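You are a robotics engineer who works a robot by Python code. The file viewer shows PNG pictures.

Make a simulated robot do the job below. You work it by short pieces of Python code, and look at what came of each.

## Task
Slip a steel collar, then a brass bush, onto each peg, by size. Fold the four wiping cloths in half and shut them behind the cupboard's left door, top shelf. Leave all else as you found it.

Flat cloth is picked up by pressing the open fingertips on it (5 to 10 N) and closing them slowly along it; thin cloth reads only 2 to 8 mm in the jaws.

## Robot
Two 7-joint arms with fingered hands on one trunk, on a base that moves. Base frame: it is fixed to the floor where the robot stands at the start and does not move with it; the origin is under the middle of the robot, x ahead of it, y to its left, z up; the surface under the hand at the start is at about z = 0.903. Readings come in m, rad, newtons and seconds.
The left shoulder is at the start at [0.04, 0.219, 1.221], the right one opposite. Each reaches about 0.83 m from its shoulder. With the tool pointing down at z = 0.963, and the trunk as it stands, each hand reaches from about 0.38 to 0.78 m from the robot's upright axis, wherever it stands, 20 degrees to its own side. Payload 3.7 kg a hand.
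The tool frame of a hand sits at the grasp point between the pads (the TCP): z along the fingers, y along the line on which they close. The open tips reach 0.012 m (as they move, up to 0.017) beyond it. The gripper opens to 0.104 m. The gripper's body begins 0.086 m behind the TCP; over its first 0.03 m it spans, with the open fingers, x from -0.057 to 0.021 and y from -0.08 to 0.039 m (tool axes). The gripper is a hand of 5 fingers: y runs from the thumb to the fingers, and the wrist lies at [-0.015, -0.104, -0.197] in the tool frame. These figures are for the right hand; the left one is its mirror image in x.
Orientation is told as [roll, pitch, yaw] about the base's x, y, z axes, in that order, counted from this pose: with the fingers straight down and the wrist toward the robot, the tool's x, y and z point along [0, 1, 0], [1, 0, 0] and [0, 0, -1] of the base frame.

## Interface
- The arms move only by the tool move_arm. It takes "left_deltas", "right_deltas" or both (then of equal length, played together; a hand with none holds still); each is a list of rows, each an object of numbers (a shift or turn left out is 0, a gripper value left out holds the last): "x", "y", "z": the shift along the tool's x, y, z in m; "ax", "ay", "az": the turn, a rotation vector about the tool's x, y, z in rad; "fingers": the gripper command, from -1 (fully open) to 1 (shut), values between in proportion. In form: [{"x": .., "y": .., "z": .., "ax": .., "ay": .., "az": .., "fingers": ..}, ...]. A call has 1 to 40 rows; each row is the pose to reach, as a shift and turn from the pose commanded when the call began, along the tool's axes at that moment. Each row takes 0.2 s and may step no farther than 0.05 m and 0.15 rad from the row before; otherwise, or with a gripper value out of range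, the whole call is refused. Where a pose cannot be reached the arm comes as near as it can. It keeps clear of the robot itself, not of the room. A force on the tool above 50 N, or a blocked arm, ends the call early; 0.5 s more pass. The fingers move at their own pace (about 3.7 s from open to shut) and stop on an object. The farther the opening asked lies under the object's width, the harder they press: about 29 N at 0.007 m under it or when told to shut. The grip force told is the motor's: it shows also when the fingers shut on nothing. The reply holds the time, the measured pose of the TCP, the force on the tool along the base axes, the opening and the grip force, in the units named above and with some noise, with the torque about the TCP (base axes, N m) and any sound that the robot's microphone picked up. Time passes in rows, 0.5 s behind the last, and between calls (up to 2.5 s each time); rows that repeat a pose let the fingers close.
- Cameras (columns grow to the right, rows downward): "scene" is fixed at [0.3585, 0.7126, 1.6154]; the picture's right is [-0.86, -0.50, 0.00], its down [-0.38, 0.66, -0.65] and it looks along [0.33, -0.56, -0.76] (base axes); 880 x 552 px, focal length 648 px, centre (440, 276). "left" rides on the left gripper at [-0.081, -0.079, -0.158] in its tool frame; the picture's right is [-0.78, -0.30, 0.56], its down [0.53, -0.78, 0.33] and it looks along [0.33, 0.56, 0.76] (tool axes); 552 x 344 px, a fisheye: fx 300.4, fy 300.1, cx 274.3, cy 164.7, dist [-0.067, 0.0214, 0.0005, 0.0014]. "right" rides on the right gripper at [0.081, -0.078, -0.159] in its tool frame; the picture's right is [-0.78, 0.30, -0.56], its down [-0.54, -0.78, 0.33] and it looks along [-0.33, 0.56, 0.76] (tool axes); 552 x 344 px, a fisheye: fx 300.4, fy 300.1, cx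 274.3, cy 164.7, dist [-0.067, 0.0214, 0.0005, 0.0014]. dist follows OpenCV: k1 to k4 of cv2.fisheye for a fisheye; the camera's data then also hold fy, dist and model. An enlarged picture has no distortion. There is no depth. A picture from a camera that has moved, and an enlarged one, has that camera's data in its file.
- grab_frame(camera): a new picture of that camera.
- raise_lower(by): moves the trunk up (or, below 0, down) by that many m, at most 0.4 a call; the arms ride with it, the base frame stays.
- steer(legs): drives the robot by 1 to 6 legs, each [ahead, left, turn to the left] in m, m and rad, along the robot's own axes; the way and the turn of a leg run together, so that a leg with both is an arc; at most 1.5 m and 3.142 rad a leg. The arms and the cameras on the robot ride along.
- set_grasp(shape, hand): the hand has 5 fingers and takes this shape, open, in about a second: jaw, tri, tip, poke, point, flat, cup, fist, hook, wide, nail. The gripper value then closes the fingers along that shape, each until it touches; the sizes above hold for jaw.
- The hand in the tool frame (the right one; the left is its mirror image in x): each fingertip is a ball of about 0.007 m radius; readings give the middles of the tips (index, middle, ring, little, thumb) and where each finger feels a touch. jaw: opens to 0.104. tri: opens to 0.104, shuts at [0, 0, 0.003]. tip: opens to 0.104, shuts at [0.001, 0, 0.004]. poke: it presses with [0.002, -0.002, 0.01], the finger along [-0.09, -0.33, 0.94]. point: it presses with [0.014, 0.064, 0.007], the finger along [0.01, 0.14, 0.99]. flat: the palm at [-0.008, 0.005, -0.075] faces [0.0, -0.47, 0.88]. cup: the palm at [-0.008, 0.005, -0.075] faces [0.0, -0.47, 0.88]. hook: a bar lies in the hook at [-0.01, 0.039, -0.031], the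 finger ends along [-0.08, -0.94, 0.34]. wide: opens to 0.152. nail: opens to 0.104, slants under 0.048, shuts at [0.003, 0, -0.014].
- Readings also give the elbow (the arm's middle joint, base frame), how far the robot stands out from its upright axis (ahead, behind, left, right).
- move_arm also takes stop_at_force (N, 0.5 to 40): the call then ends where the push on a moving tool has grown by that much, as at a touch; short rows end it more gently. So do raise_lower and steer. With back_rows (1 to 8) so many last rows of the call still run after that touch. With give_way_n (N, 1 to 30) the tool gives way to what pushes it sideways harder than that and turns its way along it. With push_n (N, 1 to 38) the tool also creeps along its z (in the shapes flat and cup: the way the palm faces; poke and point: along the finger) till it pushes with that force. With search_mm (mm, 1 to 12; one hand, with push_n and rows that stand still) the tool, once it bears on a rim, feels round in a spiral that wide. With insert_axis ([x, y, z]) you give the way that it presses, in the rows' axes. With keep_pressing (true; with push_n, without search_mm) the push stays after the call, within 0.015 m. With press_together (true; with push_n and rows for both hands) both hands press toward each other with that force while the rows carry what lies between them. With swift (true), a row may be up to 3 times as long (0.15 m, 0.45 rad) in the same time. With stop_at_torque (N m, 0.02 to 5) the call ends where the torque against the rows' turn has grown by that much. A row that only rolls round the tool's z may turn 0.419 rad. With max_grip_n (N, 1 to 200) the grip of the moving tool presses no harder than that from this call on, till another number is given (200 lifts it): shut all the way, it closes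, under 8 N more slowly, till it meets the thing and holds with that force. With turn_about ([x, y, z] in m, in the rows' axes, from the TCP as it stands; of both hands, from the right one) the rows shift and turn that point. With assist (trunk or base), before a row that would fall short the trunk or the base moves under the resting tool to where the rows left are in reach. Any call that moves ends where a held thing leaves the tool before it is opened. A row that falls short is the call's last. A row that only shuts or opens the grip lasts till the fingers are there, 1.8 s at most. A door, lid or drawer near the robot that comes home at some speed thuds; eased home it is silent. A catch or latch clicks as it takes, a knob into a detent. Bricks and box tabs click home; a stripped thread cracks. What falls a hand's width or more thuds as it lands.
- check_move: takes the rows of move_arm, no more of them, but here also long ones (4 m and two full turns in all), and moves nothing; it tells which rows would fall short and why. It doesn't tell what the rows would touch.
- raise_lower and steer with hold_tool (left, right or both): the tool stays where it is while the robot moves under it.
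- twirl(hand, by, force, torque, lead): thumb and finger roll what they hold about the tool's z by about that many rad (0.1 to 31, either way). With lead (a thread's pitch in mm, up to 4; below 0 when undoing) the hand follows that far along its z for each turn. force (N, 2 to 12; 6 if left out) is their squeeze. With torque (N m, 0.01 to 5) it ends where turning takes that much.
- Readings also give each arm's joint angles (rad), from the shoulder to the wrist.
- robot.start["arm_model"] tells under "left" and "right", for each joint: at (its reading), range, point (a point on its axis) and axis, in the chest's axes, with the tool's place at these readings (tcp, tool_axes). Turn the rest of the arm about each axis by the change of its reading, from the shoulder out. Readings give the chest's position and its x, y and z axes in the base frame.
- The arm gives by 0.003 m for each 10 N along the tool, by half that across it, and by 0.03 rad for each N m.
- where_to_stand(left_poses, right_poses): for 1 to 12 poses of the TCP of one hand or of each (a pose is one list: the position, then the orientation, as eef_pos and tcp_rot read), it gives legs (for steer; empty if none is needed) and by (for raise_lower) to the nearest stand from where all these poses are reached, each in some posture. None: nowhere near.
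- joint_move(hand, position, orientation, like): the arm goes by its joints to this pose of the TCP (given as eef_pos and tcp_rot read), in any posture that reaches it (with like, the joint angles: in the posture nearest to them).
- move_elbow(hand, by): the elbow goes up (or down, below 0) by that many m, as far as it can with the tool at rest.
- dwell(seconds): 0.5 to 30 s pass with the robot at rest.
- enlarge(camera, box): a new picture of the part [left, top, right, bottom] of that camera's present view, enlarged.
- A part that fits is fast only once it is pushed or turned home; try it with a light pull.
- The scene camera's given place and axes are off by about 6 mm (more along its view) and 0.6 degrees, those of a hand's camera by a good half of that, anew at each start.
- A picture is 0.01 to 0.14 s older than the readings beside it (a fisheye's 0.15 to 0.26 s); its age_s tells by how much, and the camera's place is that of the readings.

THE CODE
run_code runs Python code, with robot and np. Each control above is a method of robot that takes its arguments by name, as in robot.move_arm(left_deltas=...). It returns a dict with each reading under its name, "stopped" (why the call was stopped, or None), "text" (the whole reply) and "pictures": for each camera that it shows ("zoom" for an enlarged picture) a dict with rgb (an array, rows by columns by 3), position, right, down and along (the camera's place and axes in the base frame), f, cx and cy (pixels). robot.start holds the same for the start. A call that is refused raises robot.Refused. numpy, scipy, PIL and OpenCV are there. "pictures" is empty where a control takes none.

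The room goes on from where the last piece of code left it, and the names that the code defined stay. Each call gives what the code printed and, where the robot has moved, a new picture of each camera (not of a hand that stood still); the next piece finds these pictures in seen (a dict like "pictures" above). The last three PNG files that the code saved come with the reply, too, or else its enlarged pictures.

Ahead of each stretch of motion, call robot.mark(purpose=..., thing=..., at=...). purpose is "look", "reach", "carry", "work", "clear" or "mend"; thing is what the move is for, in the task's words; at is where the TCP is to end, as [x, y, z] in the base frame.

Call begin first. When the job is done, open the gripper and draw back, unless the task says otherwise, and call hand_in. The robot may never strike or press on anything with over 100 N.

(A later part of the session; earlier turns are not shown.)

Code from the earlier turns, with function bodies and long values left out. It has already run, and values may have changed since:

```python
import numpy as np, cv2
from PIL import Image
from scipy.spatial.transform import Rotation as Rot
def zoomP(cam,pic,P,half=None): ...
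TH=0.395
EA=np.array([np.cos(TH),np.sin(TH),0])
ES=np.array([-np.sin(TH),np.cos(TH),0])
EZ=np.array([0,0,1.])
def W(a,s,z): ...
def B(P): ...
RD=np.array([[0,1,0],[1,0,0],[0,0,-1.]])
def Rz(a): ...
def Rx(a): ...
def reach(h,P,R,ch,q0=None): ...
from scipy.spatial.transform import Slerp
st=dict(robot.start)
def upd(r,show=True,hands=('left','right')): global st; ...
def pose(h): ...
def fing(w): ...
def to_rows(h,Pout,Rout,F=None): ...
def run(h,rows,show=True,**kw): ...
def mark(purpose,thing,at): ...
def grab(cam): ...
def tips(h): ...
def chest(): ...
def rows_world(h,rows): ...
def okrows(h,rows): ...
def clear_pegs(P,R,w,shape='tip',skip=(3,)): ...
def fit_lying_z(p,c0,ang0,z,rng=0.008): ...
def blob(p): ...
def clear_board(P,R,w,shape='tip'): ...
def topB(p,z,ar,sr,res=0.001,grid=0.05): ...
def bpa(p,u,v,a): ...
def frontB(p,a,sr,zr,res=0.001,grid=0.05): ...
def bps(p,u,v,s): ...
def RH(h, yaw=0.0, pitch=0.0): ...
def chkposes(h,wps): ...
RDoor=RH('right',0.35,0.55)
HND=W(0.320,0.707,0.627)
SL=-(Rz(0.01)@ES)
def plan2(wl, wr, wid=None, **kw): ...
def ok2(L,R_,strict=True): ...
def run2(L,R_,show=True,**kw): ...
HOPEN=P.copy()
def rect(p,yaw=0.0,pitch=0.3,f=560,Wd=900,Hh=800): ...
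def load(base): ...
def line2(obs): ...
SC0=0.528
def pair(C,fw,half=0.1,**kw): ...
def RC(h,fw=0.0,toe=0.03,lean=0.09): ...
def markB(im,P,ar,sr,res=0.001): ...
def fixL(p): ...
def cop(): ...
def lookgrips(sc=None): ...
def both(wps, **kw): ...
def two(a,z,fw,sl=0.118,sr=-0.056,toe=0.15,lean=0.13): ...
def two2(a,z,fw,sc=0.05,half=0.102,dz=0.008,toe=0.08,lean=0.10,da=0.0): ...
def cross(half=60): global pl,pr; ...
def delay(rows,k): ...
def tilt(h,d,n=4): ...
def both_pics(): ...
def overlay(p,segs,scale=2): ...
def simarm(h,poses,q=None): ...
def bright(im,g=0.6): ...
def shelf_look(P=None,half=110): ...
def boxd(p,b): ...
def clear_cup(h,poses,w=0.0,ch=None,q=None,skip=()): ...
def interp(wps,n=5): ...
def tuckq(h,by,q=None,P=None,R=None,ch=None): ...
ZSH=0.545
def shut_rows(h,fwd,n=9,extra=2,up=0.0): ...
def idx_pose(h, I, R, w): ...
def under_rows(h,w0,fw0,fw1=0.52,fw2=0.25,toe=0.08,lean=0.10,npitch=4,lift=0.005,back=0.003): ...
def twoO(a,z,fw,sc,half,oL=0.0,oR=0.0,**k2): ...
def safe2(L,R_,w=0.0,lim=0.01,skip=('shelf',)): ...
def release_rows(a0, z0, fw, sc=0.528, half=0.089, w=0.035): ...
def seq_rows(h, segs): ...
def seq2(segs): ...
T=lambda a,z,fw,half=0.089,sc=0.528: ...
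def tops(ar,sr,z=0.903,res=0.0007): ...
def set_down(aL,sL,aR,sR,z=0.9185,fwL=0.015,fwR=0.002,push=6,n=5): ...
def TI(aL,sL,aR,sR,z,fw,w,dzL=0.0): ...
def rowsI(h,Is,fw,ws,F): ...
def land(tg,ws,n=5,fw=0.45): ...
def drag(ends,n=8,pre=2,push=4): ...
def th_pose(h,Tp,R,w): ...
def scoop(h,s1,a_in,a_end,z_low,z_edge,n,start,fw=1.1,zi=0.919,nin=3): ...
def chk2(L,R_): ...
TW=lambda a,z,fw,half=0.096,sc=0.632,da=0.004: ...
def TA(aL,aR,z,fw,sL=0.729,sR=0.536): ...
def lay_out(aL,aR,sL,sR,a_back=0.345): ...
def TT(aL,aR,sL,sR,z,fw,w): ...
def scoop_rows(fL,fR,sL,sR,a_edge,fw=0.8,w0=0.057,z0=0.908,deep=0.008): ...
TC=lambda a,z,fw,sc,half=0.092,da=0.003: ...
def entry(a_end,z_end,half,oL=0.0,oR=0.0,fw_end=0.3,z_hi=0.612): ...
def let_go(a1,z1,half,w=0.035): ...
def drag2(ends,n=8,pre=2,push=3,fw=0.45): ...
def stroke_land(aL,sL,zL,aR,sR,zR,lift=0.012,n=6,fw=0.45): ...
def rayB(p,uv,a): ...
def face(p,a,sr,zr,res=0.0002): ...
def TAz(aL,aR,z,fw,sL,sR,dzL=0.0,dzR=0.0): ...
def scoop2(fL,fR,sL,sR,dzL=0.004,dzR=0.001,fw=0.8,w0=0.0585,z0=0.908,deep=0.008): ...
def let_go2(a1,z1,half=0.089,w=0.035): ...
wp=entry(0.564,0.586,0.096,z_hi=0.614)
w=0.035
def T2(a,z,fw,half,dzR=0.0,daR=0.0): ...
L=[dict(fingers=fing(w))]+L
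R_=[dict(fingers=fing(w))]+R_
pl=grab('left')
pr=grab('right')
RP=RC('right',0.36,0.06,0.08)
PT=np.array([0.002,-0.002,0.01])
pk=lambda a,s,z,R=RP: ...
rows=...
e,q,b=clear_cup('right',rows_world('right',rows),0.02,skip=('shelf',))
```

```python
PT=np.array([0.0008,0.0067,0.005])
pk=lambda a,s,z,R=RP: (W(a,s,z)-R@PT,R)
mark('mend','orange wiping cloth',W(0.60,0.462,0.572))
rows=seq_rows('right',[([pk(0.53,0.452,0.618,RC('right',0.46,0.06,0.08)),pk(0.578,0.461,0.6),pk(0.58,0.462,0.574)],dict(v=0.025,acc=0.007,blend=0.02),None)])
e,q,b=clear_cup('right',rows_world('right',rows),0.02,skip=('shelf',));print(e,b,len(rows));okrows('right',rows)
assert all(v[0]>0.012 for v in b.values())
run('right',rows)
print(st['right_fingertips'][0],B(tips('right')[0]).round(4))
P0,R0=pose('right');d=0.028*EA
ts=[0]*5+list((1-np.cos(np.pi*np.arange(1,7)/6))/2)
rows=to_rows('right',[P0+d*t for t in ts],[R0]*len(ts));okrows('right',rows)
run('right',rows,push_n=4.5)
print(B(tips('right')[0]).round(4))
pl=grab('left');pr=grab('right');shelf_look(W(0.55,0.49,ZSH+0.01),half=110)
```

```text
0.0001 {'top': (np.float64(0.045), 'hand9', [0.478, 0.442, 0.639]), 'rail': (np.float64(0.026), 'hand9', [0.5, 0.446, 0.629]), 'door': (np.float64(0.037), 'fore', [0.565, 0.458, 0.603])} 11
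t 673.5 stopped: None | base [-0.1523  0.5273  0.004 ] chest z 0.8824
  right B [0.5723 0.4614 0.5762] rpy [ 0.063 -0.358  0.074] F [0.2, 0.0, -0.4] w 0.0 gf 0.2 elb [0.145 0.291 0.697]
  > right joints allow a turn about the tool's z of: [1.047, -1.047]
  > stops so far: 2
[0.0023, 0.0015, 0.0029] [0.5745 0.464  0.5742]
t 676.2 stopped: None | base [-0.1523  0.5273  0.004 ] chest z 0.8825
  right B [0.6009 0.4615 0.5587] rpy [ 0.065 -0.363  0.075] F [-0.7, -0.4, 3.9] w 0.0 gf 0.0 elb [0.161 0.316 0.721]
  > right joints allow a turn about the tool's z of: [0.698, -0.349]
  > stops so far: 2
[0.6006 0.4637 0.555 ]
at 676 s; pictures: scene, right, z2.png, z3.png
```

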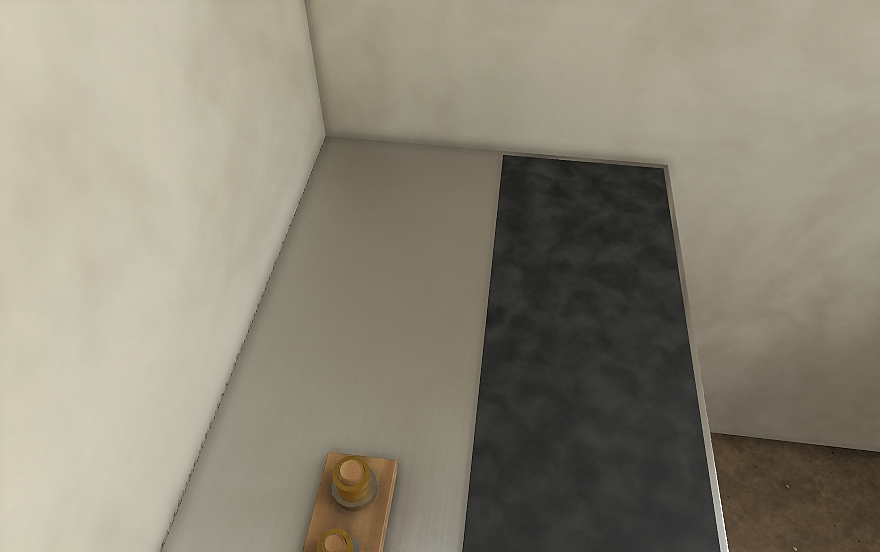

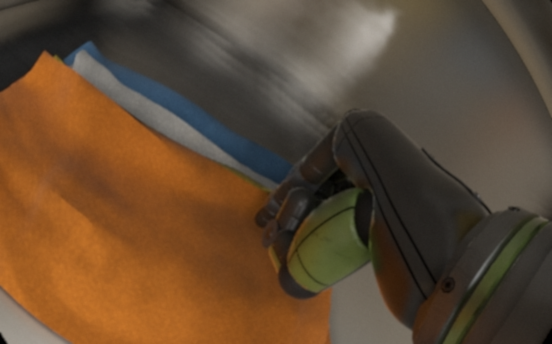

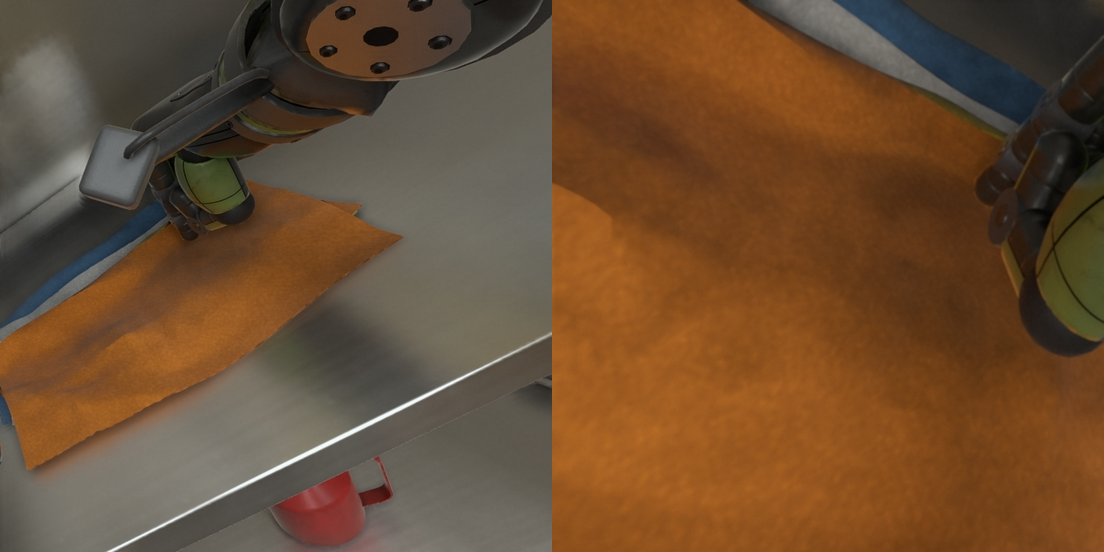

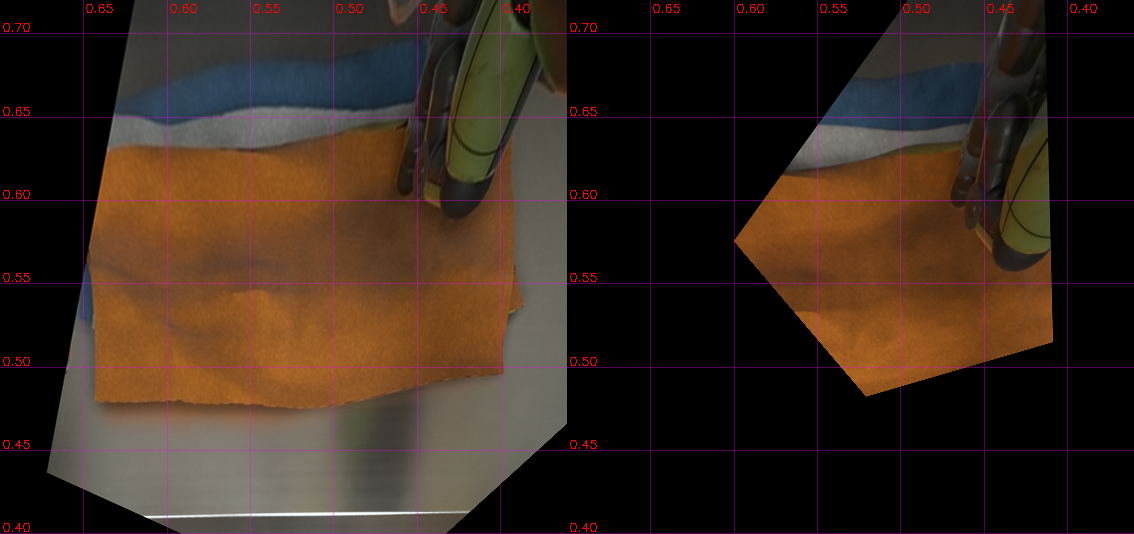

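```python
pl0=pl;a0_=zoomP('left',pl,W(0.52,0.42,0.56),60)
mark('mend','orange wiping cloth',W(0.622,0.461,0.567))
P0,R0=pose('right')
Ps=[P0+0.005*EZ-0.001*EA,P0+0.0085*EZ-0.001*EA]+[P0+0.0085*EZ+0.022*t*EA for t in (1-np.cos(np.pi*np.arange(1,7)/6))/2]
rows=to_rows('right',Ps,[R0]*len(Ps));okrows('right',rows)
e,q,b=clear_cup('right',rows_world('right',rows),0.02,skip=('shelf',));print(e,b)
run('right',rows)
print(B(tips('right')[0]).round(4))
pl=grab('left');pr=grab('right');shelf_look(W(0.55,0.51,ZSH+0.01),half=120)
a1_=zoomP('left',pl,W(0.52,0.42,0.56),60);Image.fromarray(np.hstack([a0_['rgb'],a1_['rgb']])).save('z1.png')
```

```text
0.0002 {'door': (np.float64(0.033), 'fore', [0.6, 0.462, 0.567])}
t 678.9 stopped: None | base [-0.1523  0.5273  0.004 ] chest z 0.8825
  right B [0.6224 0.4604 0.5638] rpy [ 0.064 -0.362  0.073] F [0.0, 0.1, -0.3] w 0.0 gf 0.1 elb [0.177 0.34  0.755]
  > right joints allow a turn about the tool's z of: [0.349, 0.0]
  > stops so far: 2
[0.6233 0.4628 0.5606]
at 679 s; pictures: scene, right, z2.png, z3.png, z1.png
```

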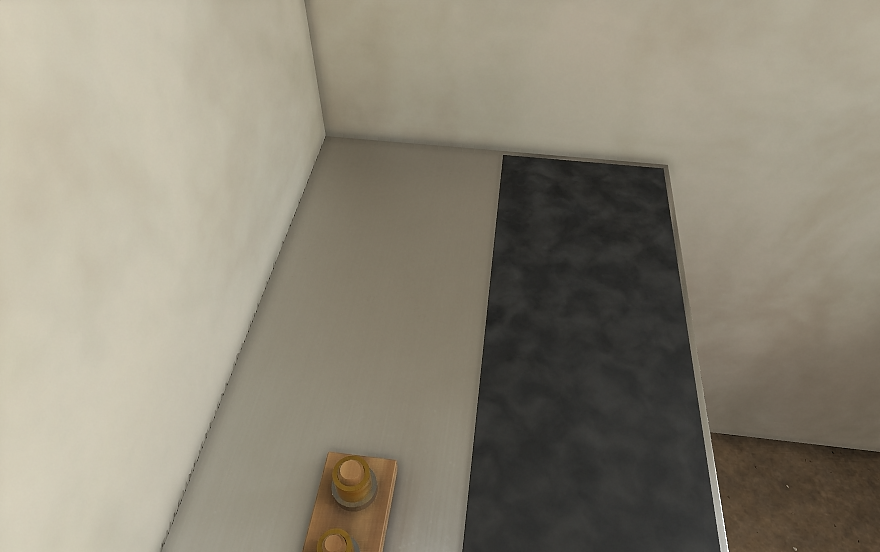

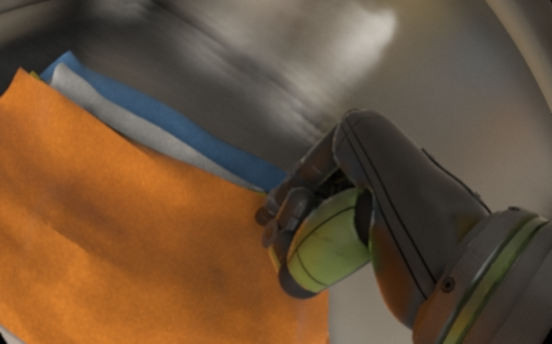

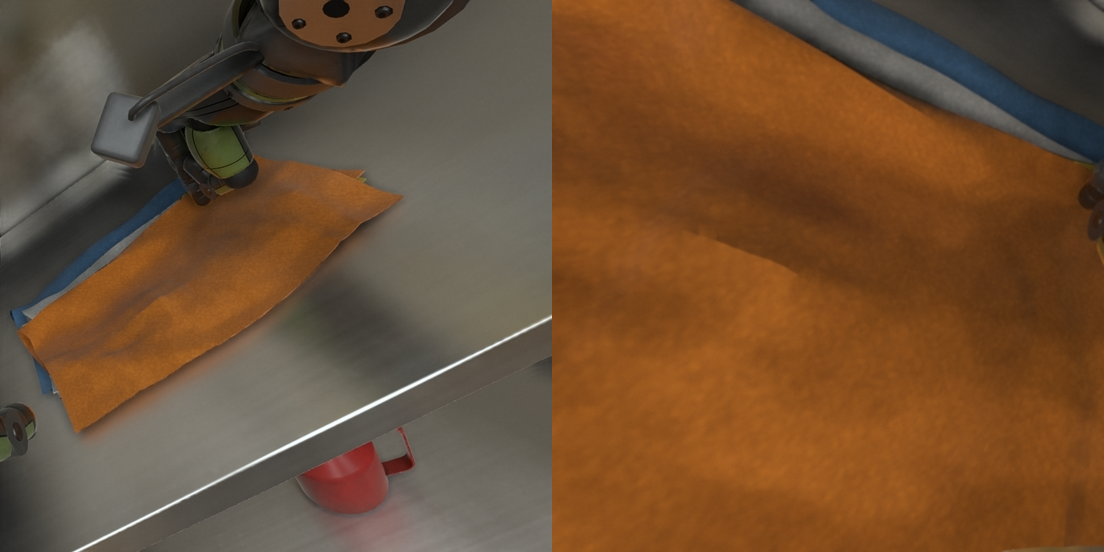

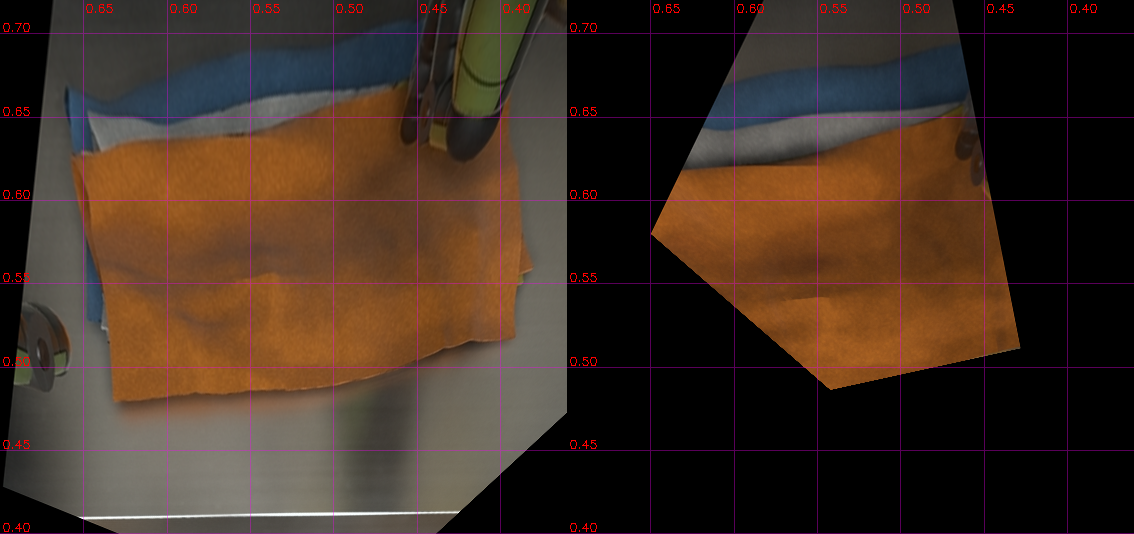

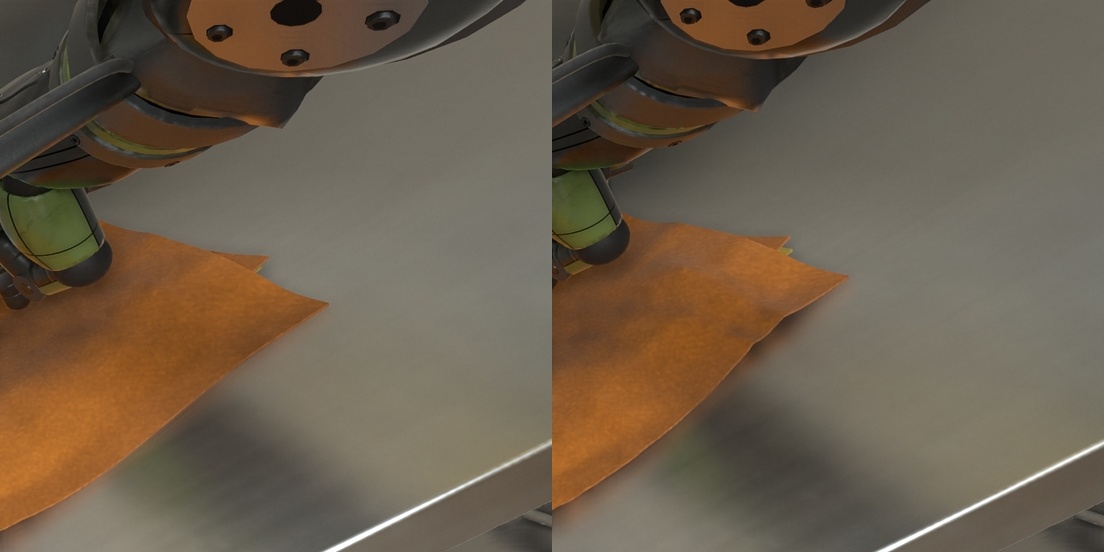

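```python
mark('mend','orange wiping cloth',W(0.576,0.462,0.566))
P0,R0=pose('right')
Ps=[P0-0.046*t*EA+0.002*t*ES for t in (1-np.cos(np.pi*np.arange(1,8)/7))/2]
Ps+=[Ps[-1]+0.0045*EZ-0.001*EA,Ps[-1]+0.0075*EZ]
rows=to_rows('right',Ps,[R0]*len(Ps));okrows('right',rows)
e,q,b=clear_cup('right',rows_world('right',rows),0.02,skip=('shelf',));print(e,b)
run('right',rows)
print(B(tips('right')[0]).round(4))
pl=grab('left');pr=grab('right');shelf_look(W(0.55,0.51,ZSH+0.01),half=120)
a0_=zoomP('left',pl,W(0.52,0.43,0.56),55);a1_=zoomP('left',pl,tips('right')[0],25);Image.fromarray(np.hstack([a0_['rgb'],a1_['rgb']])).save('z1.png')
```

```text
0.0001 {'door': (np.float64(0.033), 'fore', [0.604, 0.461, 0.564]), 'handle': (np.float64(0.049), 'fore', [0.576, 0.462, 0.571])}
t 681.0 stopped: None | base [-0.1523  0.5273  0.004 ] chest z 0.8827
  right B [0.5759 0.4619 0.5708] rpy [ 0.063 -0.358  0.074] F [0.4, 0.1, -0.5] w 0.0 gf 0.0 elb [0.15  0.289 0.704]
  > right joints allow a turn about the tool's z of: [1.047, -0.524]
  > stops so far: 2
[0.5768 0.4644 0.5676]
at 681 s; pictures: scene, right, z2.png, z3.png, z1.png
```

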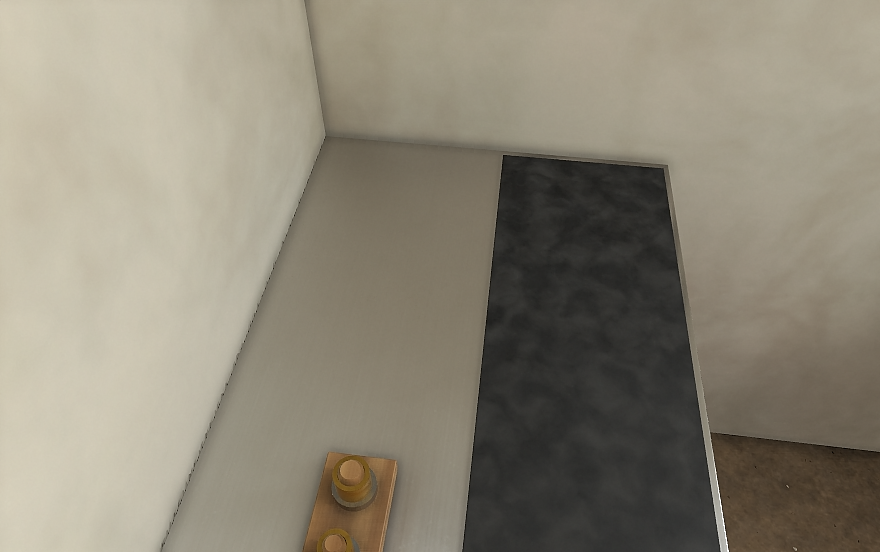

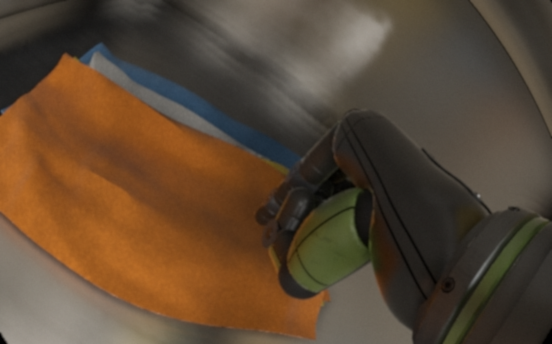

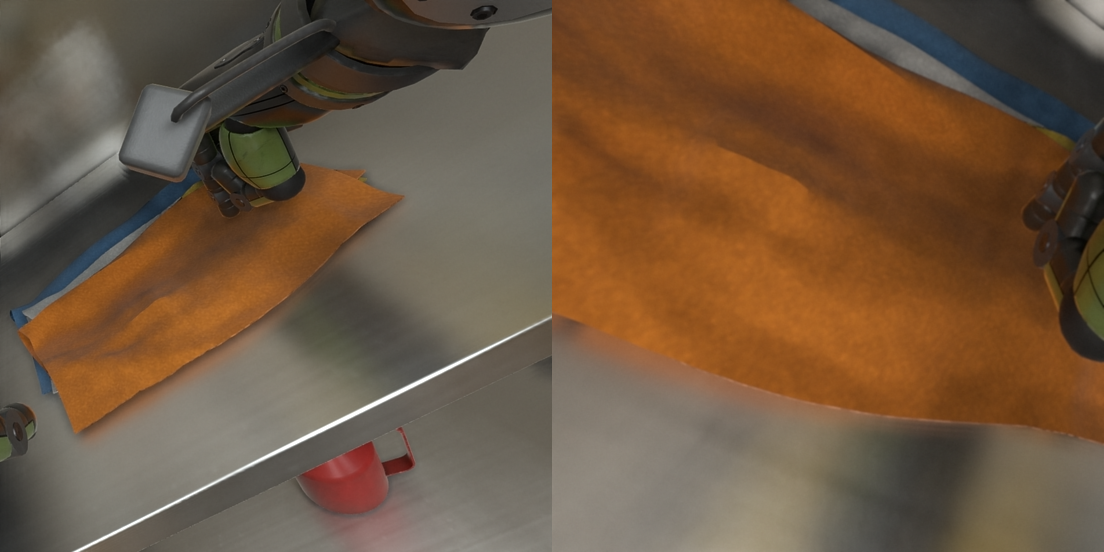

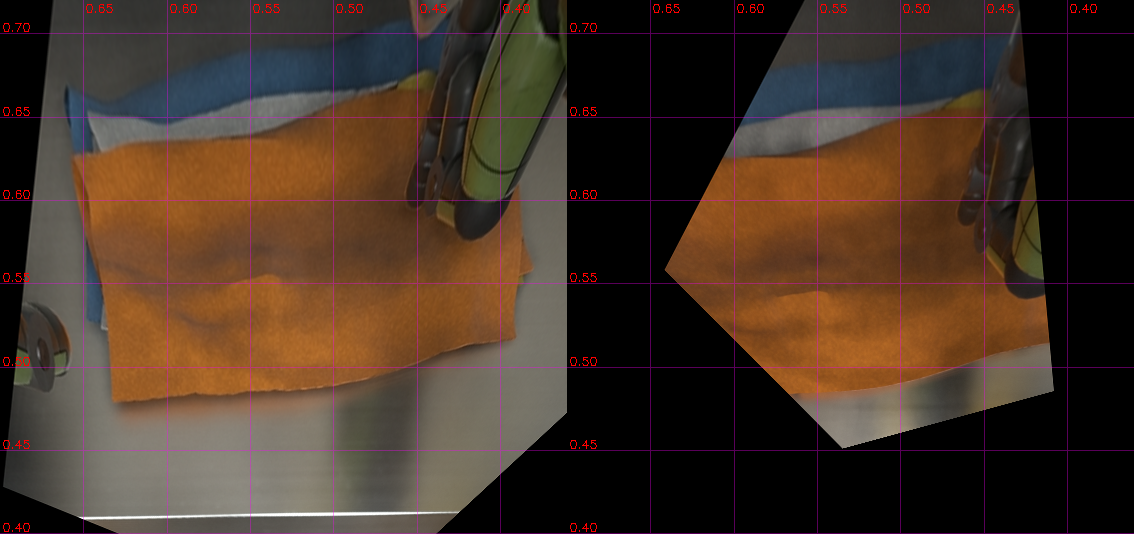

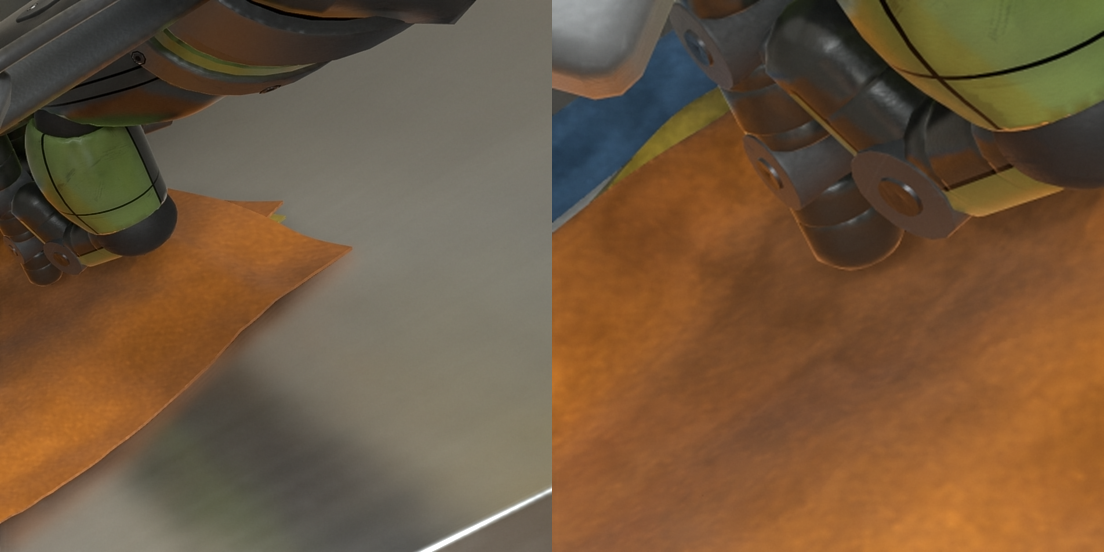

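```python
a0_=zoomP('left',pl,W(0.54,0.43,0.56),60)
mark('mend','orange wiping cloth',W(0.632,0.458,0.573))
PT=np.array(st['right_fingertips'][0]);R2=RC('right',0.46,0.06,0.08)
rows=seq_rows('right',[([pk(0.634,0.460,0.569,R2)],dict(n=9),None)])
okrows('right',rows);e,q,b=clear_cup('right',rows_world('right',rows),0.02,skip=('shelf',));print(e,b)
run('right',rows)
print(B(tips('right')[0]).round(4))
pl=grab('left');pr=grab('right');shelf_look(W(0.55,0.51,ZSH+0.01),half=120)
a1_=zoomP('left',pl,W(0.54,0.43,0.56),60);Image.fromarray(np.hstack([a0_['rgb'],a1_['rgb']])).save('z1.png')
```

```text
0.0002 {'door': (np.float64(0.03), 'fore', [0.61, 0.459, 0.572]), 'handle': (np.float64(0.045), 'fore', [0.581, 0.461, 0.571])}
t 683.3 stopped: None | base [-0.1523  0.5273  0.004 ] chest z 0.8826
  right B [0.6335 0.4572 0.5724] rpy [ 0.054 -0.457  0.072] F [0.5, 0.0, -0.3] w 0.0 gf 0.2 elb [0.177 0.335 0.753]
  > right joints allow a turn about the tool's z of: [0.349, 0.0]
  > stops so far: 2
[0.6348 0.4597 0.5693]
at 683 s; pictures: scene, right, z2.png, z3.png, z1.png
```

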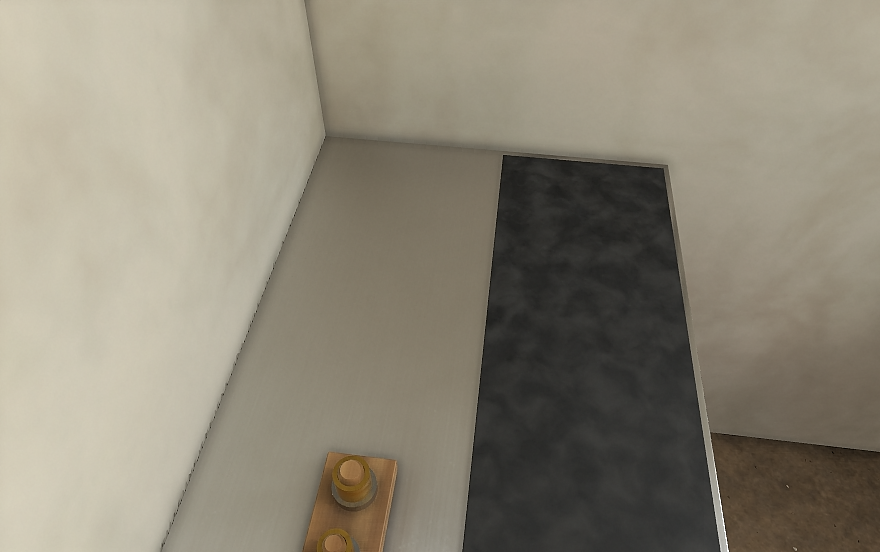

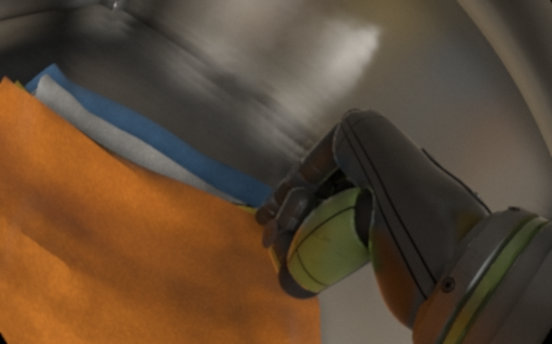

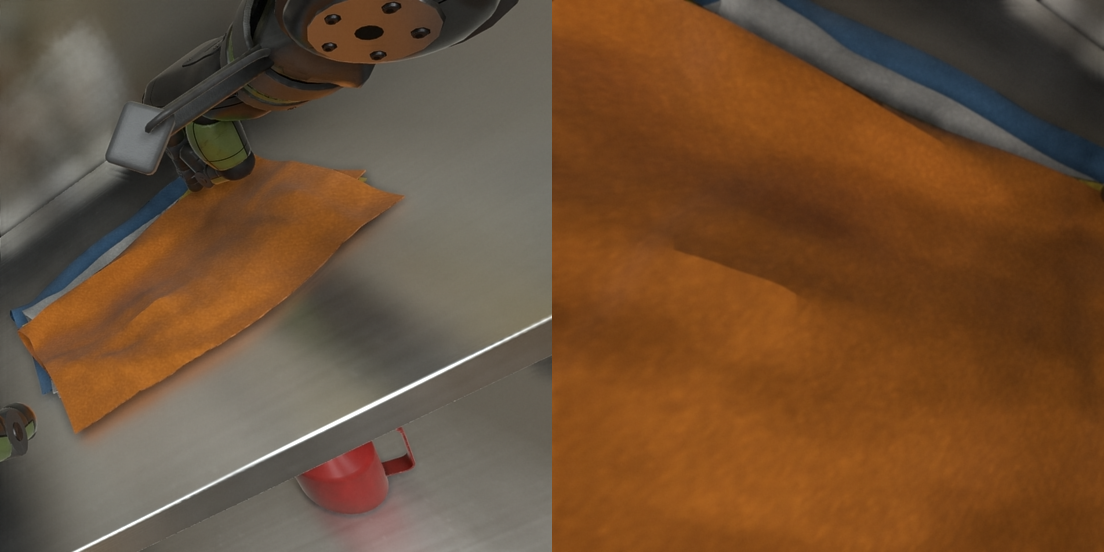

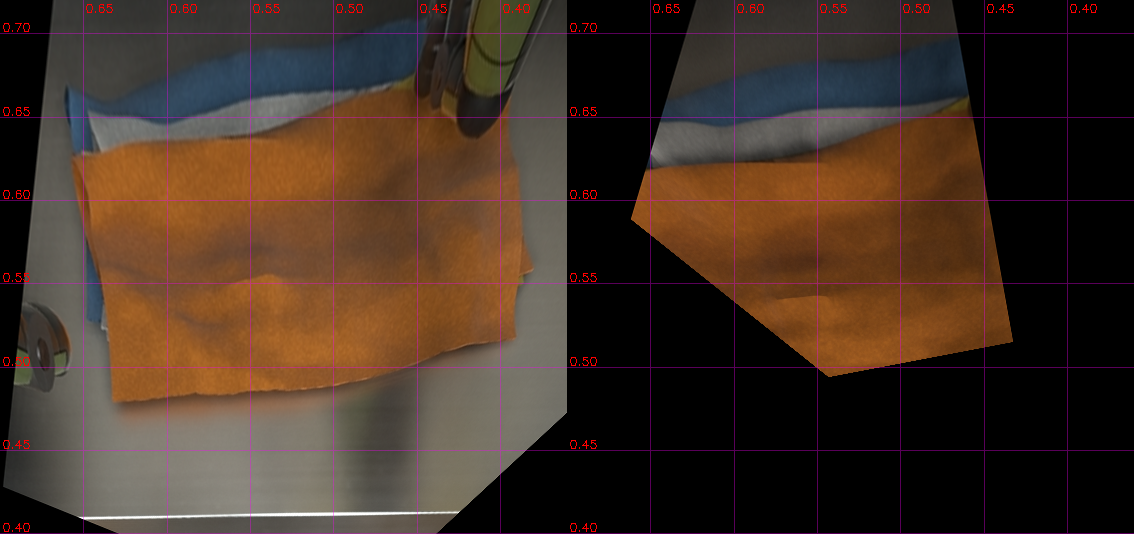

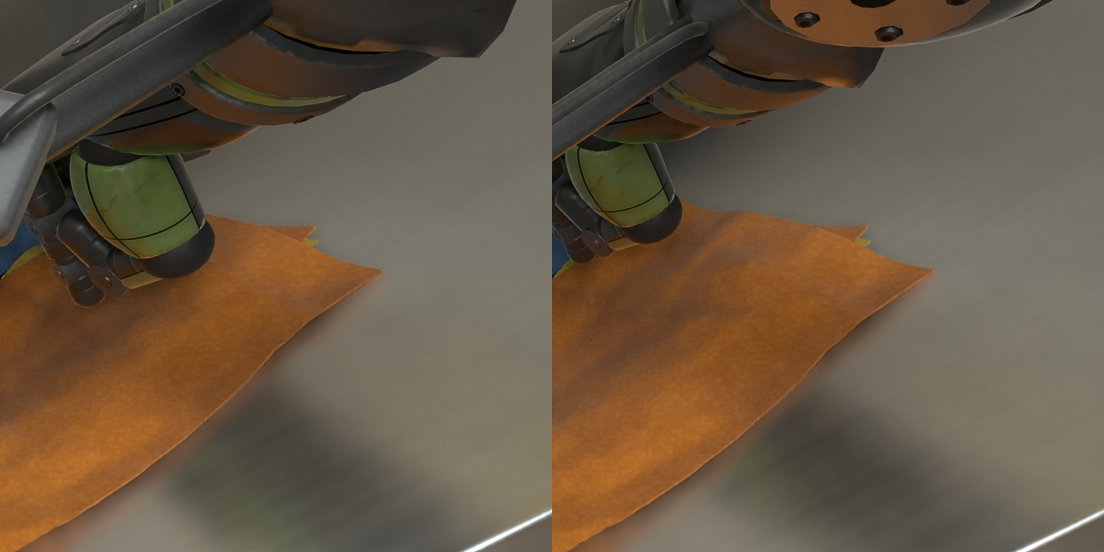

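```python
mark('clear','orange wiping cloth',W(0.43,0.432,0.66))
rows=seq_rows('right',[([(W(0.62,0.455,0.605),RC('right',0.52,0.06,0.08)),(W(0.53,0.443,0.645),RC('right',0.58,0.08,0.10)),(W(0.43,0.432,0.66),RC('right',0.54,0.08,0.10))],dict(v=0.03,acc=0.008,blend=0.03),None)])
okrows('right',rows);e,q,b=clear_cup('right',rows_world('right',rows),0.02,skip=('shelf',));print(e,b);assert all(v[0]>0.01 for v in b.values())
run('right',rows)
pl=grab('left');pr=grab('right');shelf_look(W(0.55,0.52,ZSH+0.01),half=125)
print(B(SL),B(HND),B(HOPEN))
```

```text
0.0002 {'top': (np.float64(0.045), 'hand9', [0.489, 0.438, 0.651]), 'rail': (np.float64(0.026), 'hand9', [0.517, 0.442, 0.646]), 'door': (np.float64(0.025), 'fore', [0.598, 0.452, 0.615]), 'handle': (np.float64(0.038), 'fore', [0.571, 0.449, 0.627])}
t 686.5 stopped: None | base [-0.1523  0.5273  0.004 ] chest z 0.883
  right B [0.4293 0.4327 0.6597] rpy [ 0.049 -0.541  0.106] F [0.3, 0.2, -0.6] w 0.0 gf 0.2 elb [0.065 0.191 0.649]
  > right joints allow a turn about the tool's z of: [1.571, -4.014]
  > stops so far: 2
[ 0.01 -1.   -0.  ] [0.32  0.707 0.627] [0.326  0.2654 0.6226]
at 687 s; pictures: scene, right, z2.png, z3.png
```

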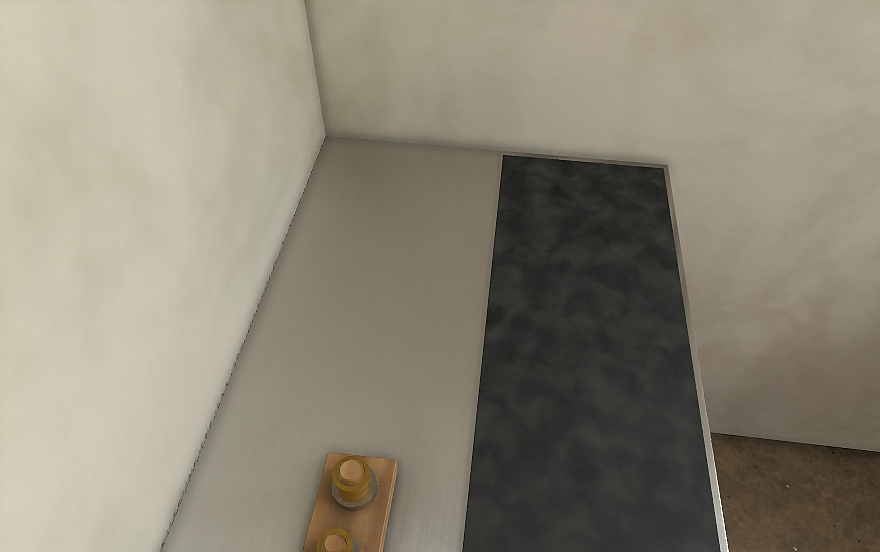

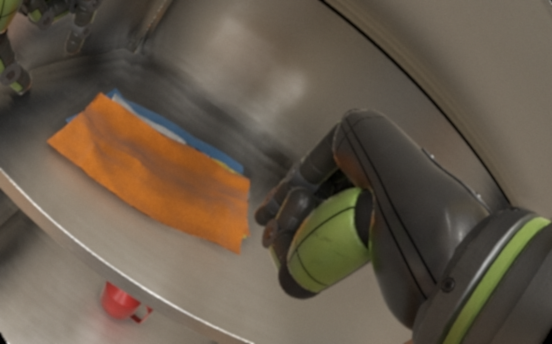

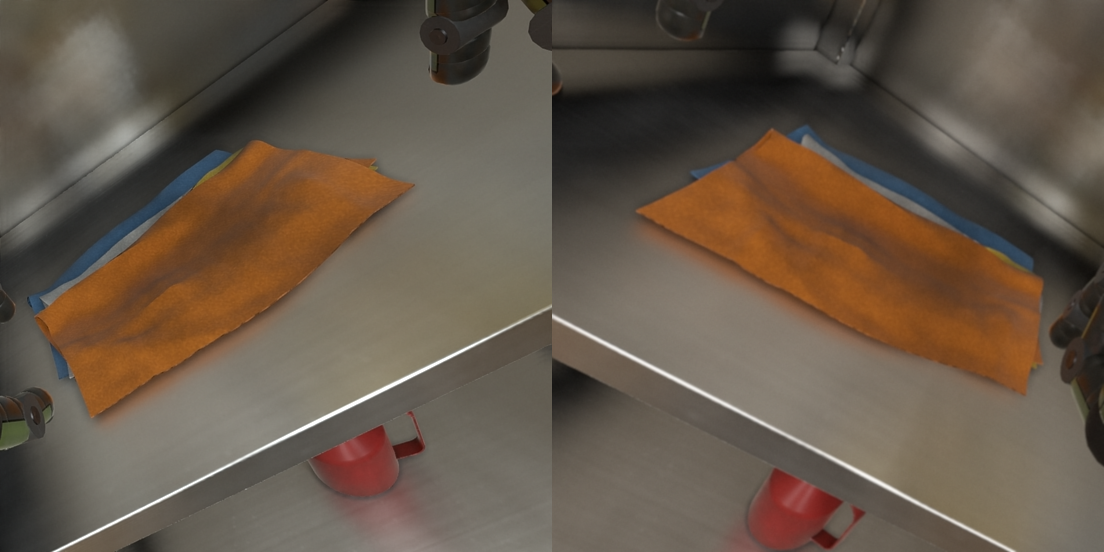

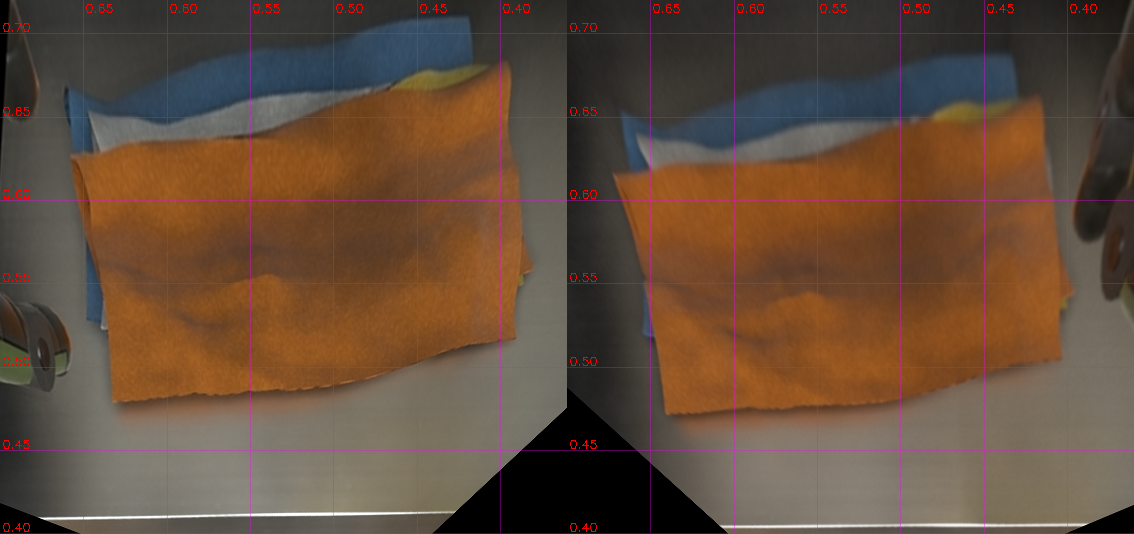

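```python
print(Rot.from_matrix(Rz(-TH)@RDoor@RD.T).as_euler('xyz').round(2))
ch=chest()
for h,Rd in (('right',RDoor),('right',RH('right',0.2,0.55)),('right',RH('right',0.35,0.75)),('left',RH('left',-0.35,0.55))):
    q=np.array(st[h+'_joint angles']);print(h)
    P0,R0=pose(h)
    pre=HOPEN-0.085*Rd[:,2]
    path=[(W(0.27,B(P0)[1],0.64),R0)]
    Sl=Slerp([0,1],Rot.from_matrix([R0,Rd]))
    path+=[(path[0][0]+(pre-path[0][0])*t,Sl([t]).as_matrix()[0]) for t in (0.25,0.5,0.75,1)]
    path+=[(HOPEN-SL*d,Rd) for d in (0,0.11,0.22,0.33,0.442)]+[(HOPEN-SL*0.442-0.1*Rd[:,2],Rd)]
    for P,R in path:
        q,e,pts=reach(h,P,R,ch,q);print('  ',B(P).round(3),round(e,4),'elb',B(pts[3]).round(3),'wr',B(pts[5]).round(3),q.round(2))
```

```text
[ 1.02 -0.   -1.22]
right
   [0.27  0.433 0.64 ] 0.0001 elb [-0.034  0.158  0.615] wr [0.083 0.388 0.755] [ 0.23  0.54 -0.76  2.44 -0.27 -1.34  0.88]
   [0.267 0.385 0.647] 0.0036 elb [-0.085  0.146  0.612] wr [0.072 0.356 0.744] [ 0.04  0.58 -0.58  2.48 -0.36 -1.26  1.17]
   [0.264 0.337 0.654] 0.013 elb [-0.127  0.15   0.608] wr [0.069 0.329 0.734] [-0.12  0.55 -0.39  2.48 -0.41 -1.2   1.46]
   [0.261 0.289 0.66 ] 0.0189 elb [-0.155  0.163  0.604] wr [0.069 0.303 0.733] [-0.22  0.49 -0.21  2.48 -0.38 -1.19  1.71]
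   [0.258 0.241 0.667] 0.0218 elb [-0.165  0.182  0.596] wr [0.073 0.276 0.742] [-0.25  0.41 -0.02  2.48 -0.27 -1.25  1.89]
   [0.326 0.265 0.623] 0.0 elb [-0.12   0.209  0.582] wr [0.125 0.303 0.713] [-0.09  0.33 -0.16  2.28 -0.38 -1.21  1.91]
   [0.325 0.375 0.623] 0.0 elb [-0.099  0.29   0.566] wr [0.124 0.413 0.713] [-0.01  0.09 -0.45  2.21 -0.72 -1.32  1.94]
   [0.324 0.485 0.623] 0.0 elb [-0.084  0.369  0.572] wr [0.123 0.523 0.713] [ 0.05 -0.15 -0.68  2.01 -1.   -1.39  2.03]
   [0.323 0.595 0.623] 0.0001 elb [-0.065  0.439  0.597] wr [0.122 0.633 0.713] [ 0.12 -0.37 -0.82  1.69 -1.18 -1.44  2.19]
   [0.322 0.707 0.623] 0.0056 elb [0.119 0.445 0.714] wr [0.12  0.738 0.713] [ 0.94 -0.37 -1.57  1.26 -0.17 -1.96  2.94]
   [0.242 0.678 0.675] 0.0139 elb [0.007 0.443 0.621] wr [0.04  0.702 0.757] [ 0.41 -0.37 -1.27  1.67 -0.97 -1.98  2.36]
right
   [0.27  0.433 0.64 ] 0.0001 elb [-0.034  0.158  0.615] wr [0.083 0.388 0.755] [ 0.23  0.54 -0.76  2.44 -0.27 -1.34  0.88]
   [0.266 0.387 0.647] 0.0021 elb [-0.087  0.157  0.605] wr [0.067 0.366 0.742] [ 0.03  0.54 -0.61  2.48 -0.44 -1.29  1.18]
   [0.263 0.342 0.654] 0.01 elb [-0.129  0.176  0.595] wr [0.063 0.352 0.732] [-0.12  0.46 -0.46  2.48 -0.56 -1.26  1.47]
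   [0.259 0.296 0.66 ] 0.0155 elb [-0.152  0.208  0.584] wr [0.066 0.339 0.732] [-0.19  0.35 -0.31  2.48 -0.61 -1.29  1.7 ]
   [0.255 0.251 0.667] 0.0193 elb [-0.15   0.248  0.574] wr [0.077 0.323 0.744] [-0.18  0.21 -0.16  2.48 -0.58 -1.38  1.87]
   [0.326 0.265 0.623] 0.0 elb [-0.112  0.258  0.569] wr [0.133 0.333 0.713] [-0.06  0.17 -0.19  2.25 -0.59 -1.28  1.92]
   [0.325 0.375 0.623] 0.0 elb [-0.099  0.334  0.567] wr [0.132 0.443 0.713] [-0.01 -0.05 -0.46  2.15 -0.92 -1.37  1.99]
   [0.324 0.485 0.623] 0.0 elb [-0.086  0.405  0.581] wr [0.131 0.553 0.713] [ 0.04 -0.26 -0.66  1.91 -1.18 -1.43  2.11]
   [0.323 0.595 0.623] 0.0002 elb [-0.029  0.44   0.606] wr [0.129 0.663 0.713] [ 0.25 -0.37 -0.9   1.56 -1.16 -1.67  2.35]
   [0.322 0.707 0.623] 0.0323 elb [0.103 0.444 0.694] wr [0.129 0.736 0.709] [ 0.84 -0.37 -1.46  1.23 -0.33 -1.98  2.9 ]
   [0.238 0.69  0.675] 0.0485 elb [-0.002  0.443  0.617] wr [0.041 0.706 0.74 ] [ 0.38 -0.37 -1.27  1.62 -1.03 -1.98  2.45]
right
   [0.27  0.433 0.64 ] 0.0001 elb [-0.034  0.158  0.615] wr [0.083 0.388 0.755] [ 0.23  0.54 -0.76  2.44 -0.27 -1.34  0.88]
   [0.269 0.386 0.65 ] 0.0038 elb [-0.068  0.158  0.607] wr [0.078 0.364 0.756] [ 0.1   0.53 -0.6   2.48 -0.33 -1.36  1.11]
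   [0.269 0.338 0.66 ] 0.0148 elb [-0.09   0.175  0.596] wr [0.085 0.344 0.76 ] [ 0.01  0.46 -0.41  2.48 -0.34 -1.41  1.29]
   [0.268 0.291 0.67 ] 0.021 elb [-0.096  0.206  0.583] wr [0.096 0.32  0.774] [-0.01  0.35 -0.21  2.48 -0.3  -1.5   1.4 ]
   [0.268 0.244 0.681] 0.0197 elb [-0.077  0.246  0.574] wr [0.106 0.289 0.799] [ 0.05  0.2   0.01  2.48 -0.25 -1.65  1.46]
   [0.326 0.265 0.623] 0.0 elb [-0.085  0.264  0.57 ] wr [0.145 0.31  0.746] [ 0.02  0.15 -0.08  2.28 -0.35 -1.43  1.55]
   [0.325 0.375 0.623] 0.0 elb [-0.074  0.334  0.569] wr [0.144 0.42  0.746] [ 0.07 -0.05 -0.39  2.2  -0.7  -1.5   1.65]
   [0.324 0.485 0.623] 0.0 elb [-0.064  0.401  0.583] wr [0.143 0.53  0.746] [ 0.11 -0.26 -0.62  1.99 -0.96 -1.54  1.79]
   [0.323 0.595 0.623] 0.0001 elb [-0.022  0.439  0.608] wr [0.142 0.64  0.746] [ 0.28 -0.37 -0.84  1.67 -1.   -1.69  2.04]
   [0.322 0.707 0.623] 0.0117 elb [0.143 0.445 0.754] wr [0.141 0.738 0.746] [ 1.11 -0.37 -1.6   1.26  0.19 -1.98  2.93]
   [0.253 0.682 0.691] 0.0754 elb [0.171 0.443 0.836] wr [0.133 0.734 0.819] [ 1.41 -0.37 -1.65  1.39  0.6  -1.98  2.97]
left
   [0.27  0.623 0.64 ] 0.0001 elb [-0.047  0.872  0.6  ] wr [0.085 0.663 0.759] [ 0.19  0.44 -0.7   2.43 -0.27 -1.36  0.78]
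   [0.267 0.54  0.647] 0.0 elb [-0.062  0.757  0.571] wr [0.071 0.566 0.751] [ 0.13  0.07 -0.86  2.28 -0.7  -1.41  1.03]
   [0.264 0.457 0.654] 0.0 elb [-0.085  0.657  0.581] wr [0.061 0.464 0.747] [ 0.06 -0.24 -0.97  2.01 -1.07 -1.41  1.39]
   [0.261 0.373 0.66 ] 0.0 elb [0.002 0.616 0.62 ] wr [0.056 0.358 0.749] [ 0.39 -0.37 -1.23  1.64 -0.98 -1.81  2.03]
   [0.258 0.29  0.667] 0.0657 elb [0.085 0.615 0.676] wr [0.064 0.329 0.739] [ 0.76 -0.37 -1.47  1.48 -0.47 -1.98  2.73]
   [0.326 0.265 0.623] 0.0758 elb [0.124 0.615 0.723] wr [0.122 0.322 0.715] [ 0.98 -0.37 -1.6   1.26 -0.12 -1.82  2.97]
   [0.325 0.375 0.623] 0.0001 elb [0.122 0.631 0.708] wr [0.124 0.338 0.713] [ 0.93 -0.32 -1.55  1.33 -0.2  -1.98  2.92]
   [0.324 0.485 0.623] 0.0 elb [0.084 0.729 0.638] wr [0.123 0.448 0.713] [ 0.67 -0.   -1.31  1.76 -0.54 -1.95  2.61]
   [0.323 0.595 0.623] 0.0 elb [0.066 0.836 0.639] wr [0.122 0.558 0.713] [ 0.62  0.34 -1.24  2.06 -0.48 -1.89  2.59]
   [0.322 0.707 0.623] 0.0 elb [0.02  0.943 0.673] wr [0.12  0.67  0.713] [ 0.54  0.71 -1.12  2.24 -0.35 -1.71  2.65]
   [0.242 0.737 0.675] 0.032 elb [0.002 0.965 0.684] wr [0.063 0.683 0.743] [ 0.5   0.81 -1.15  2.48 -0.41 -1.89  2.64]
at 687 s; pictures: none, as the robot has not moved
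```

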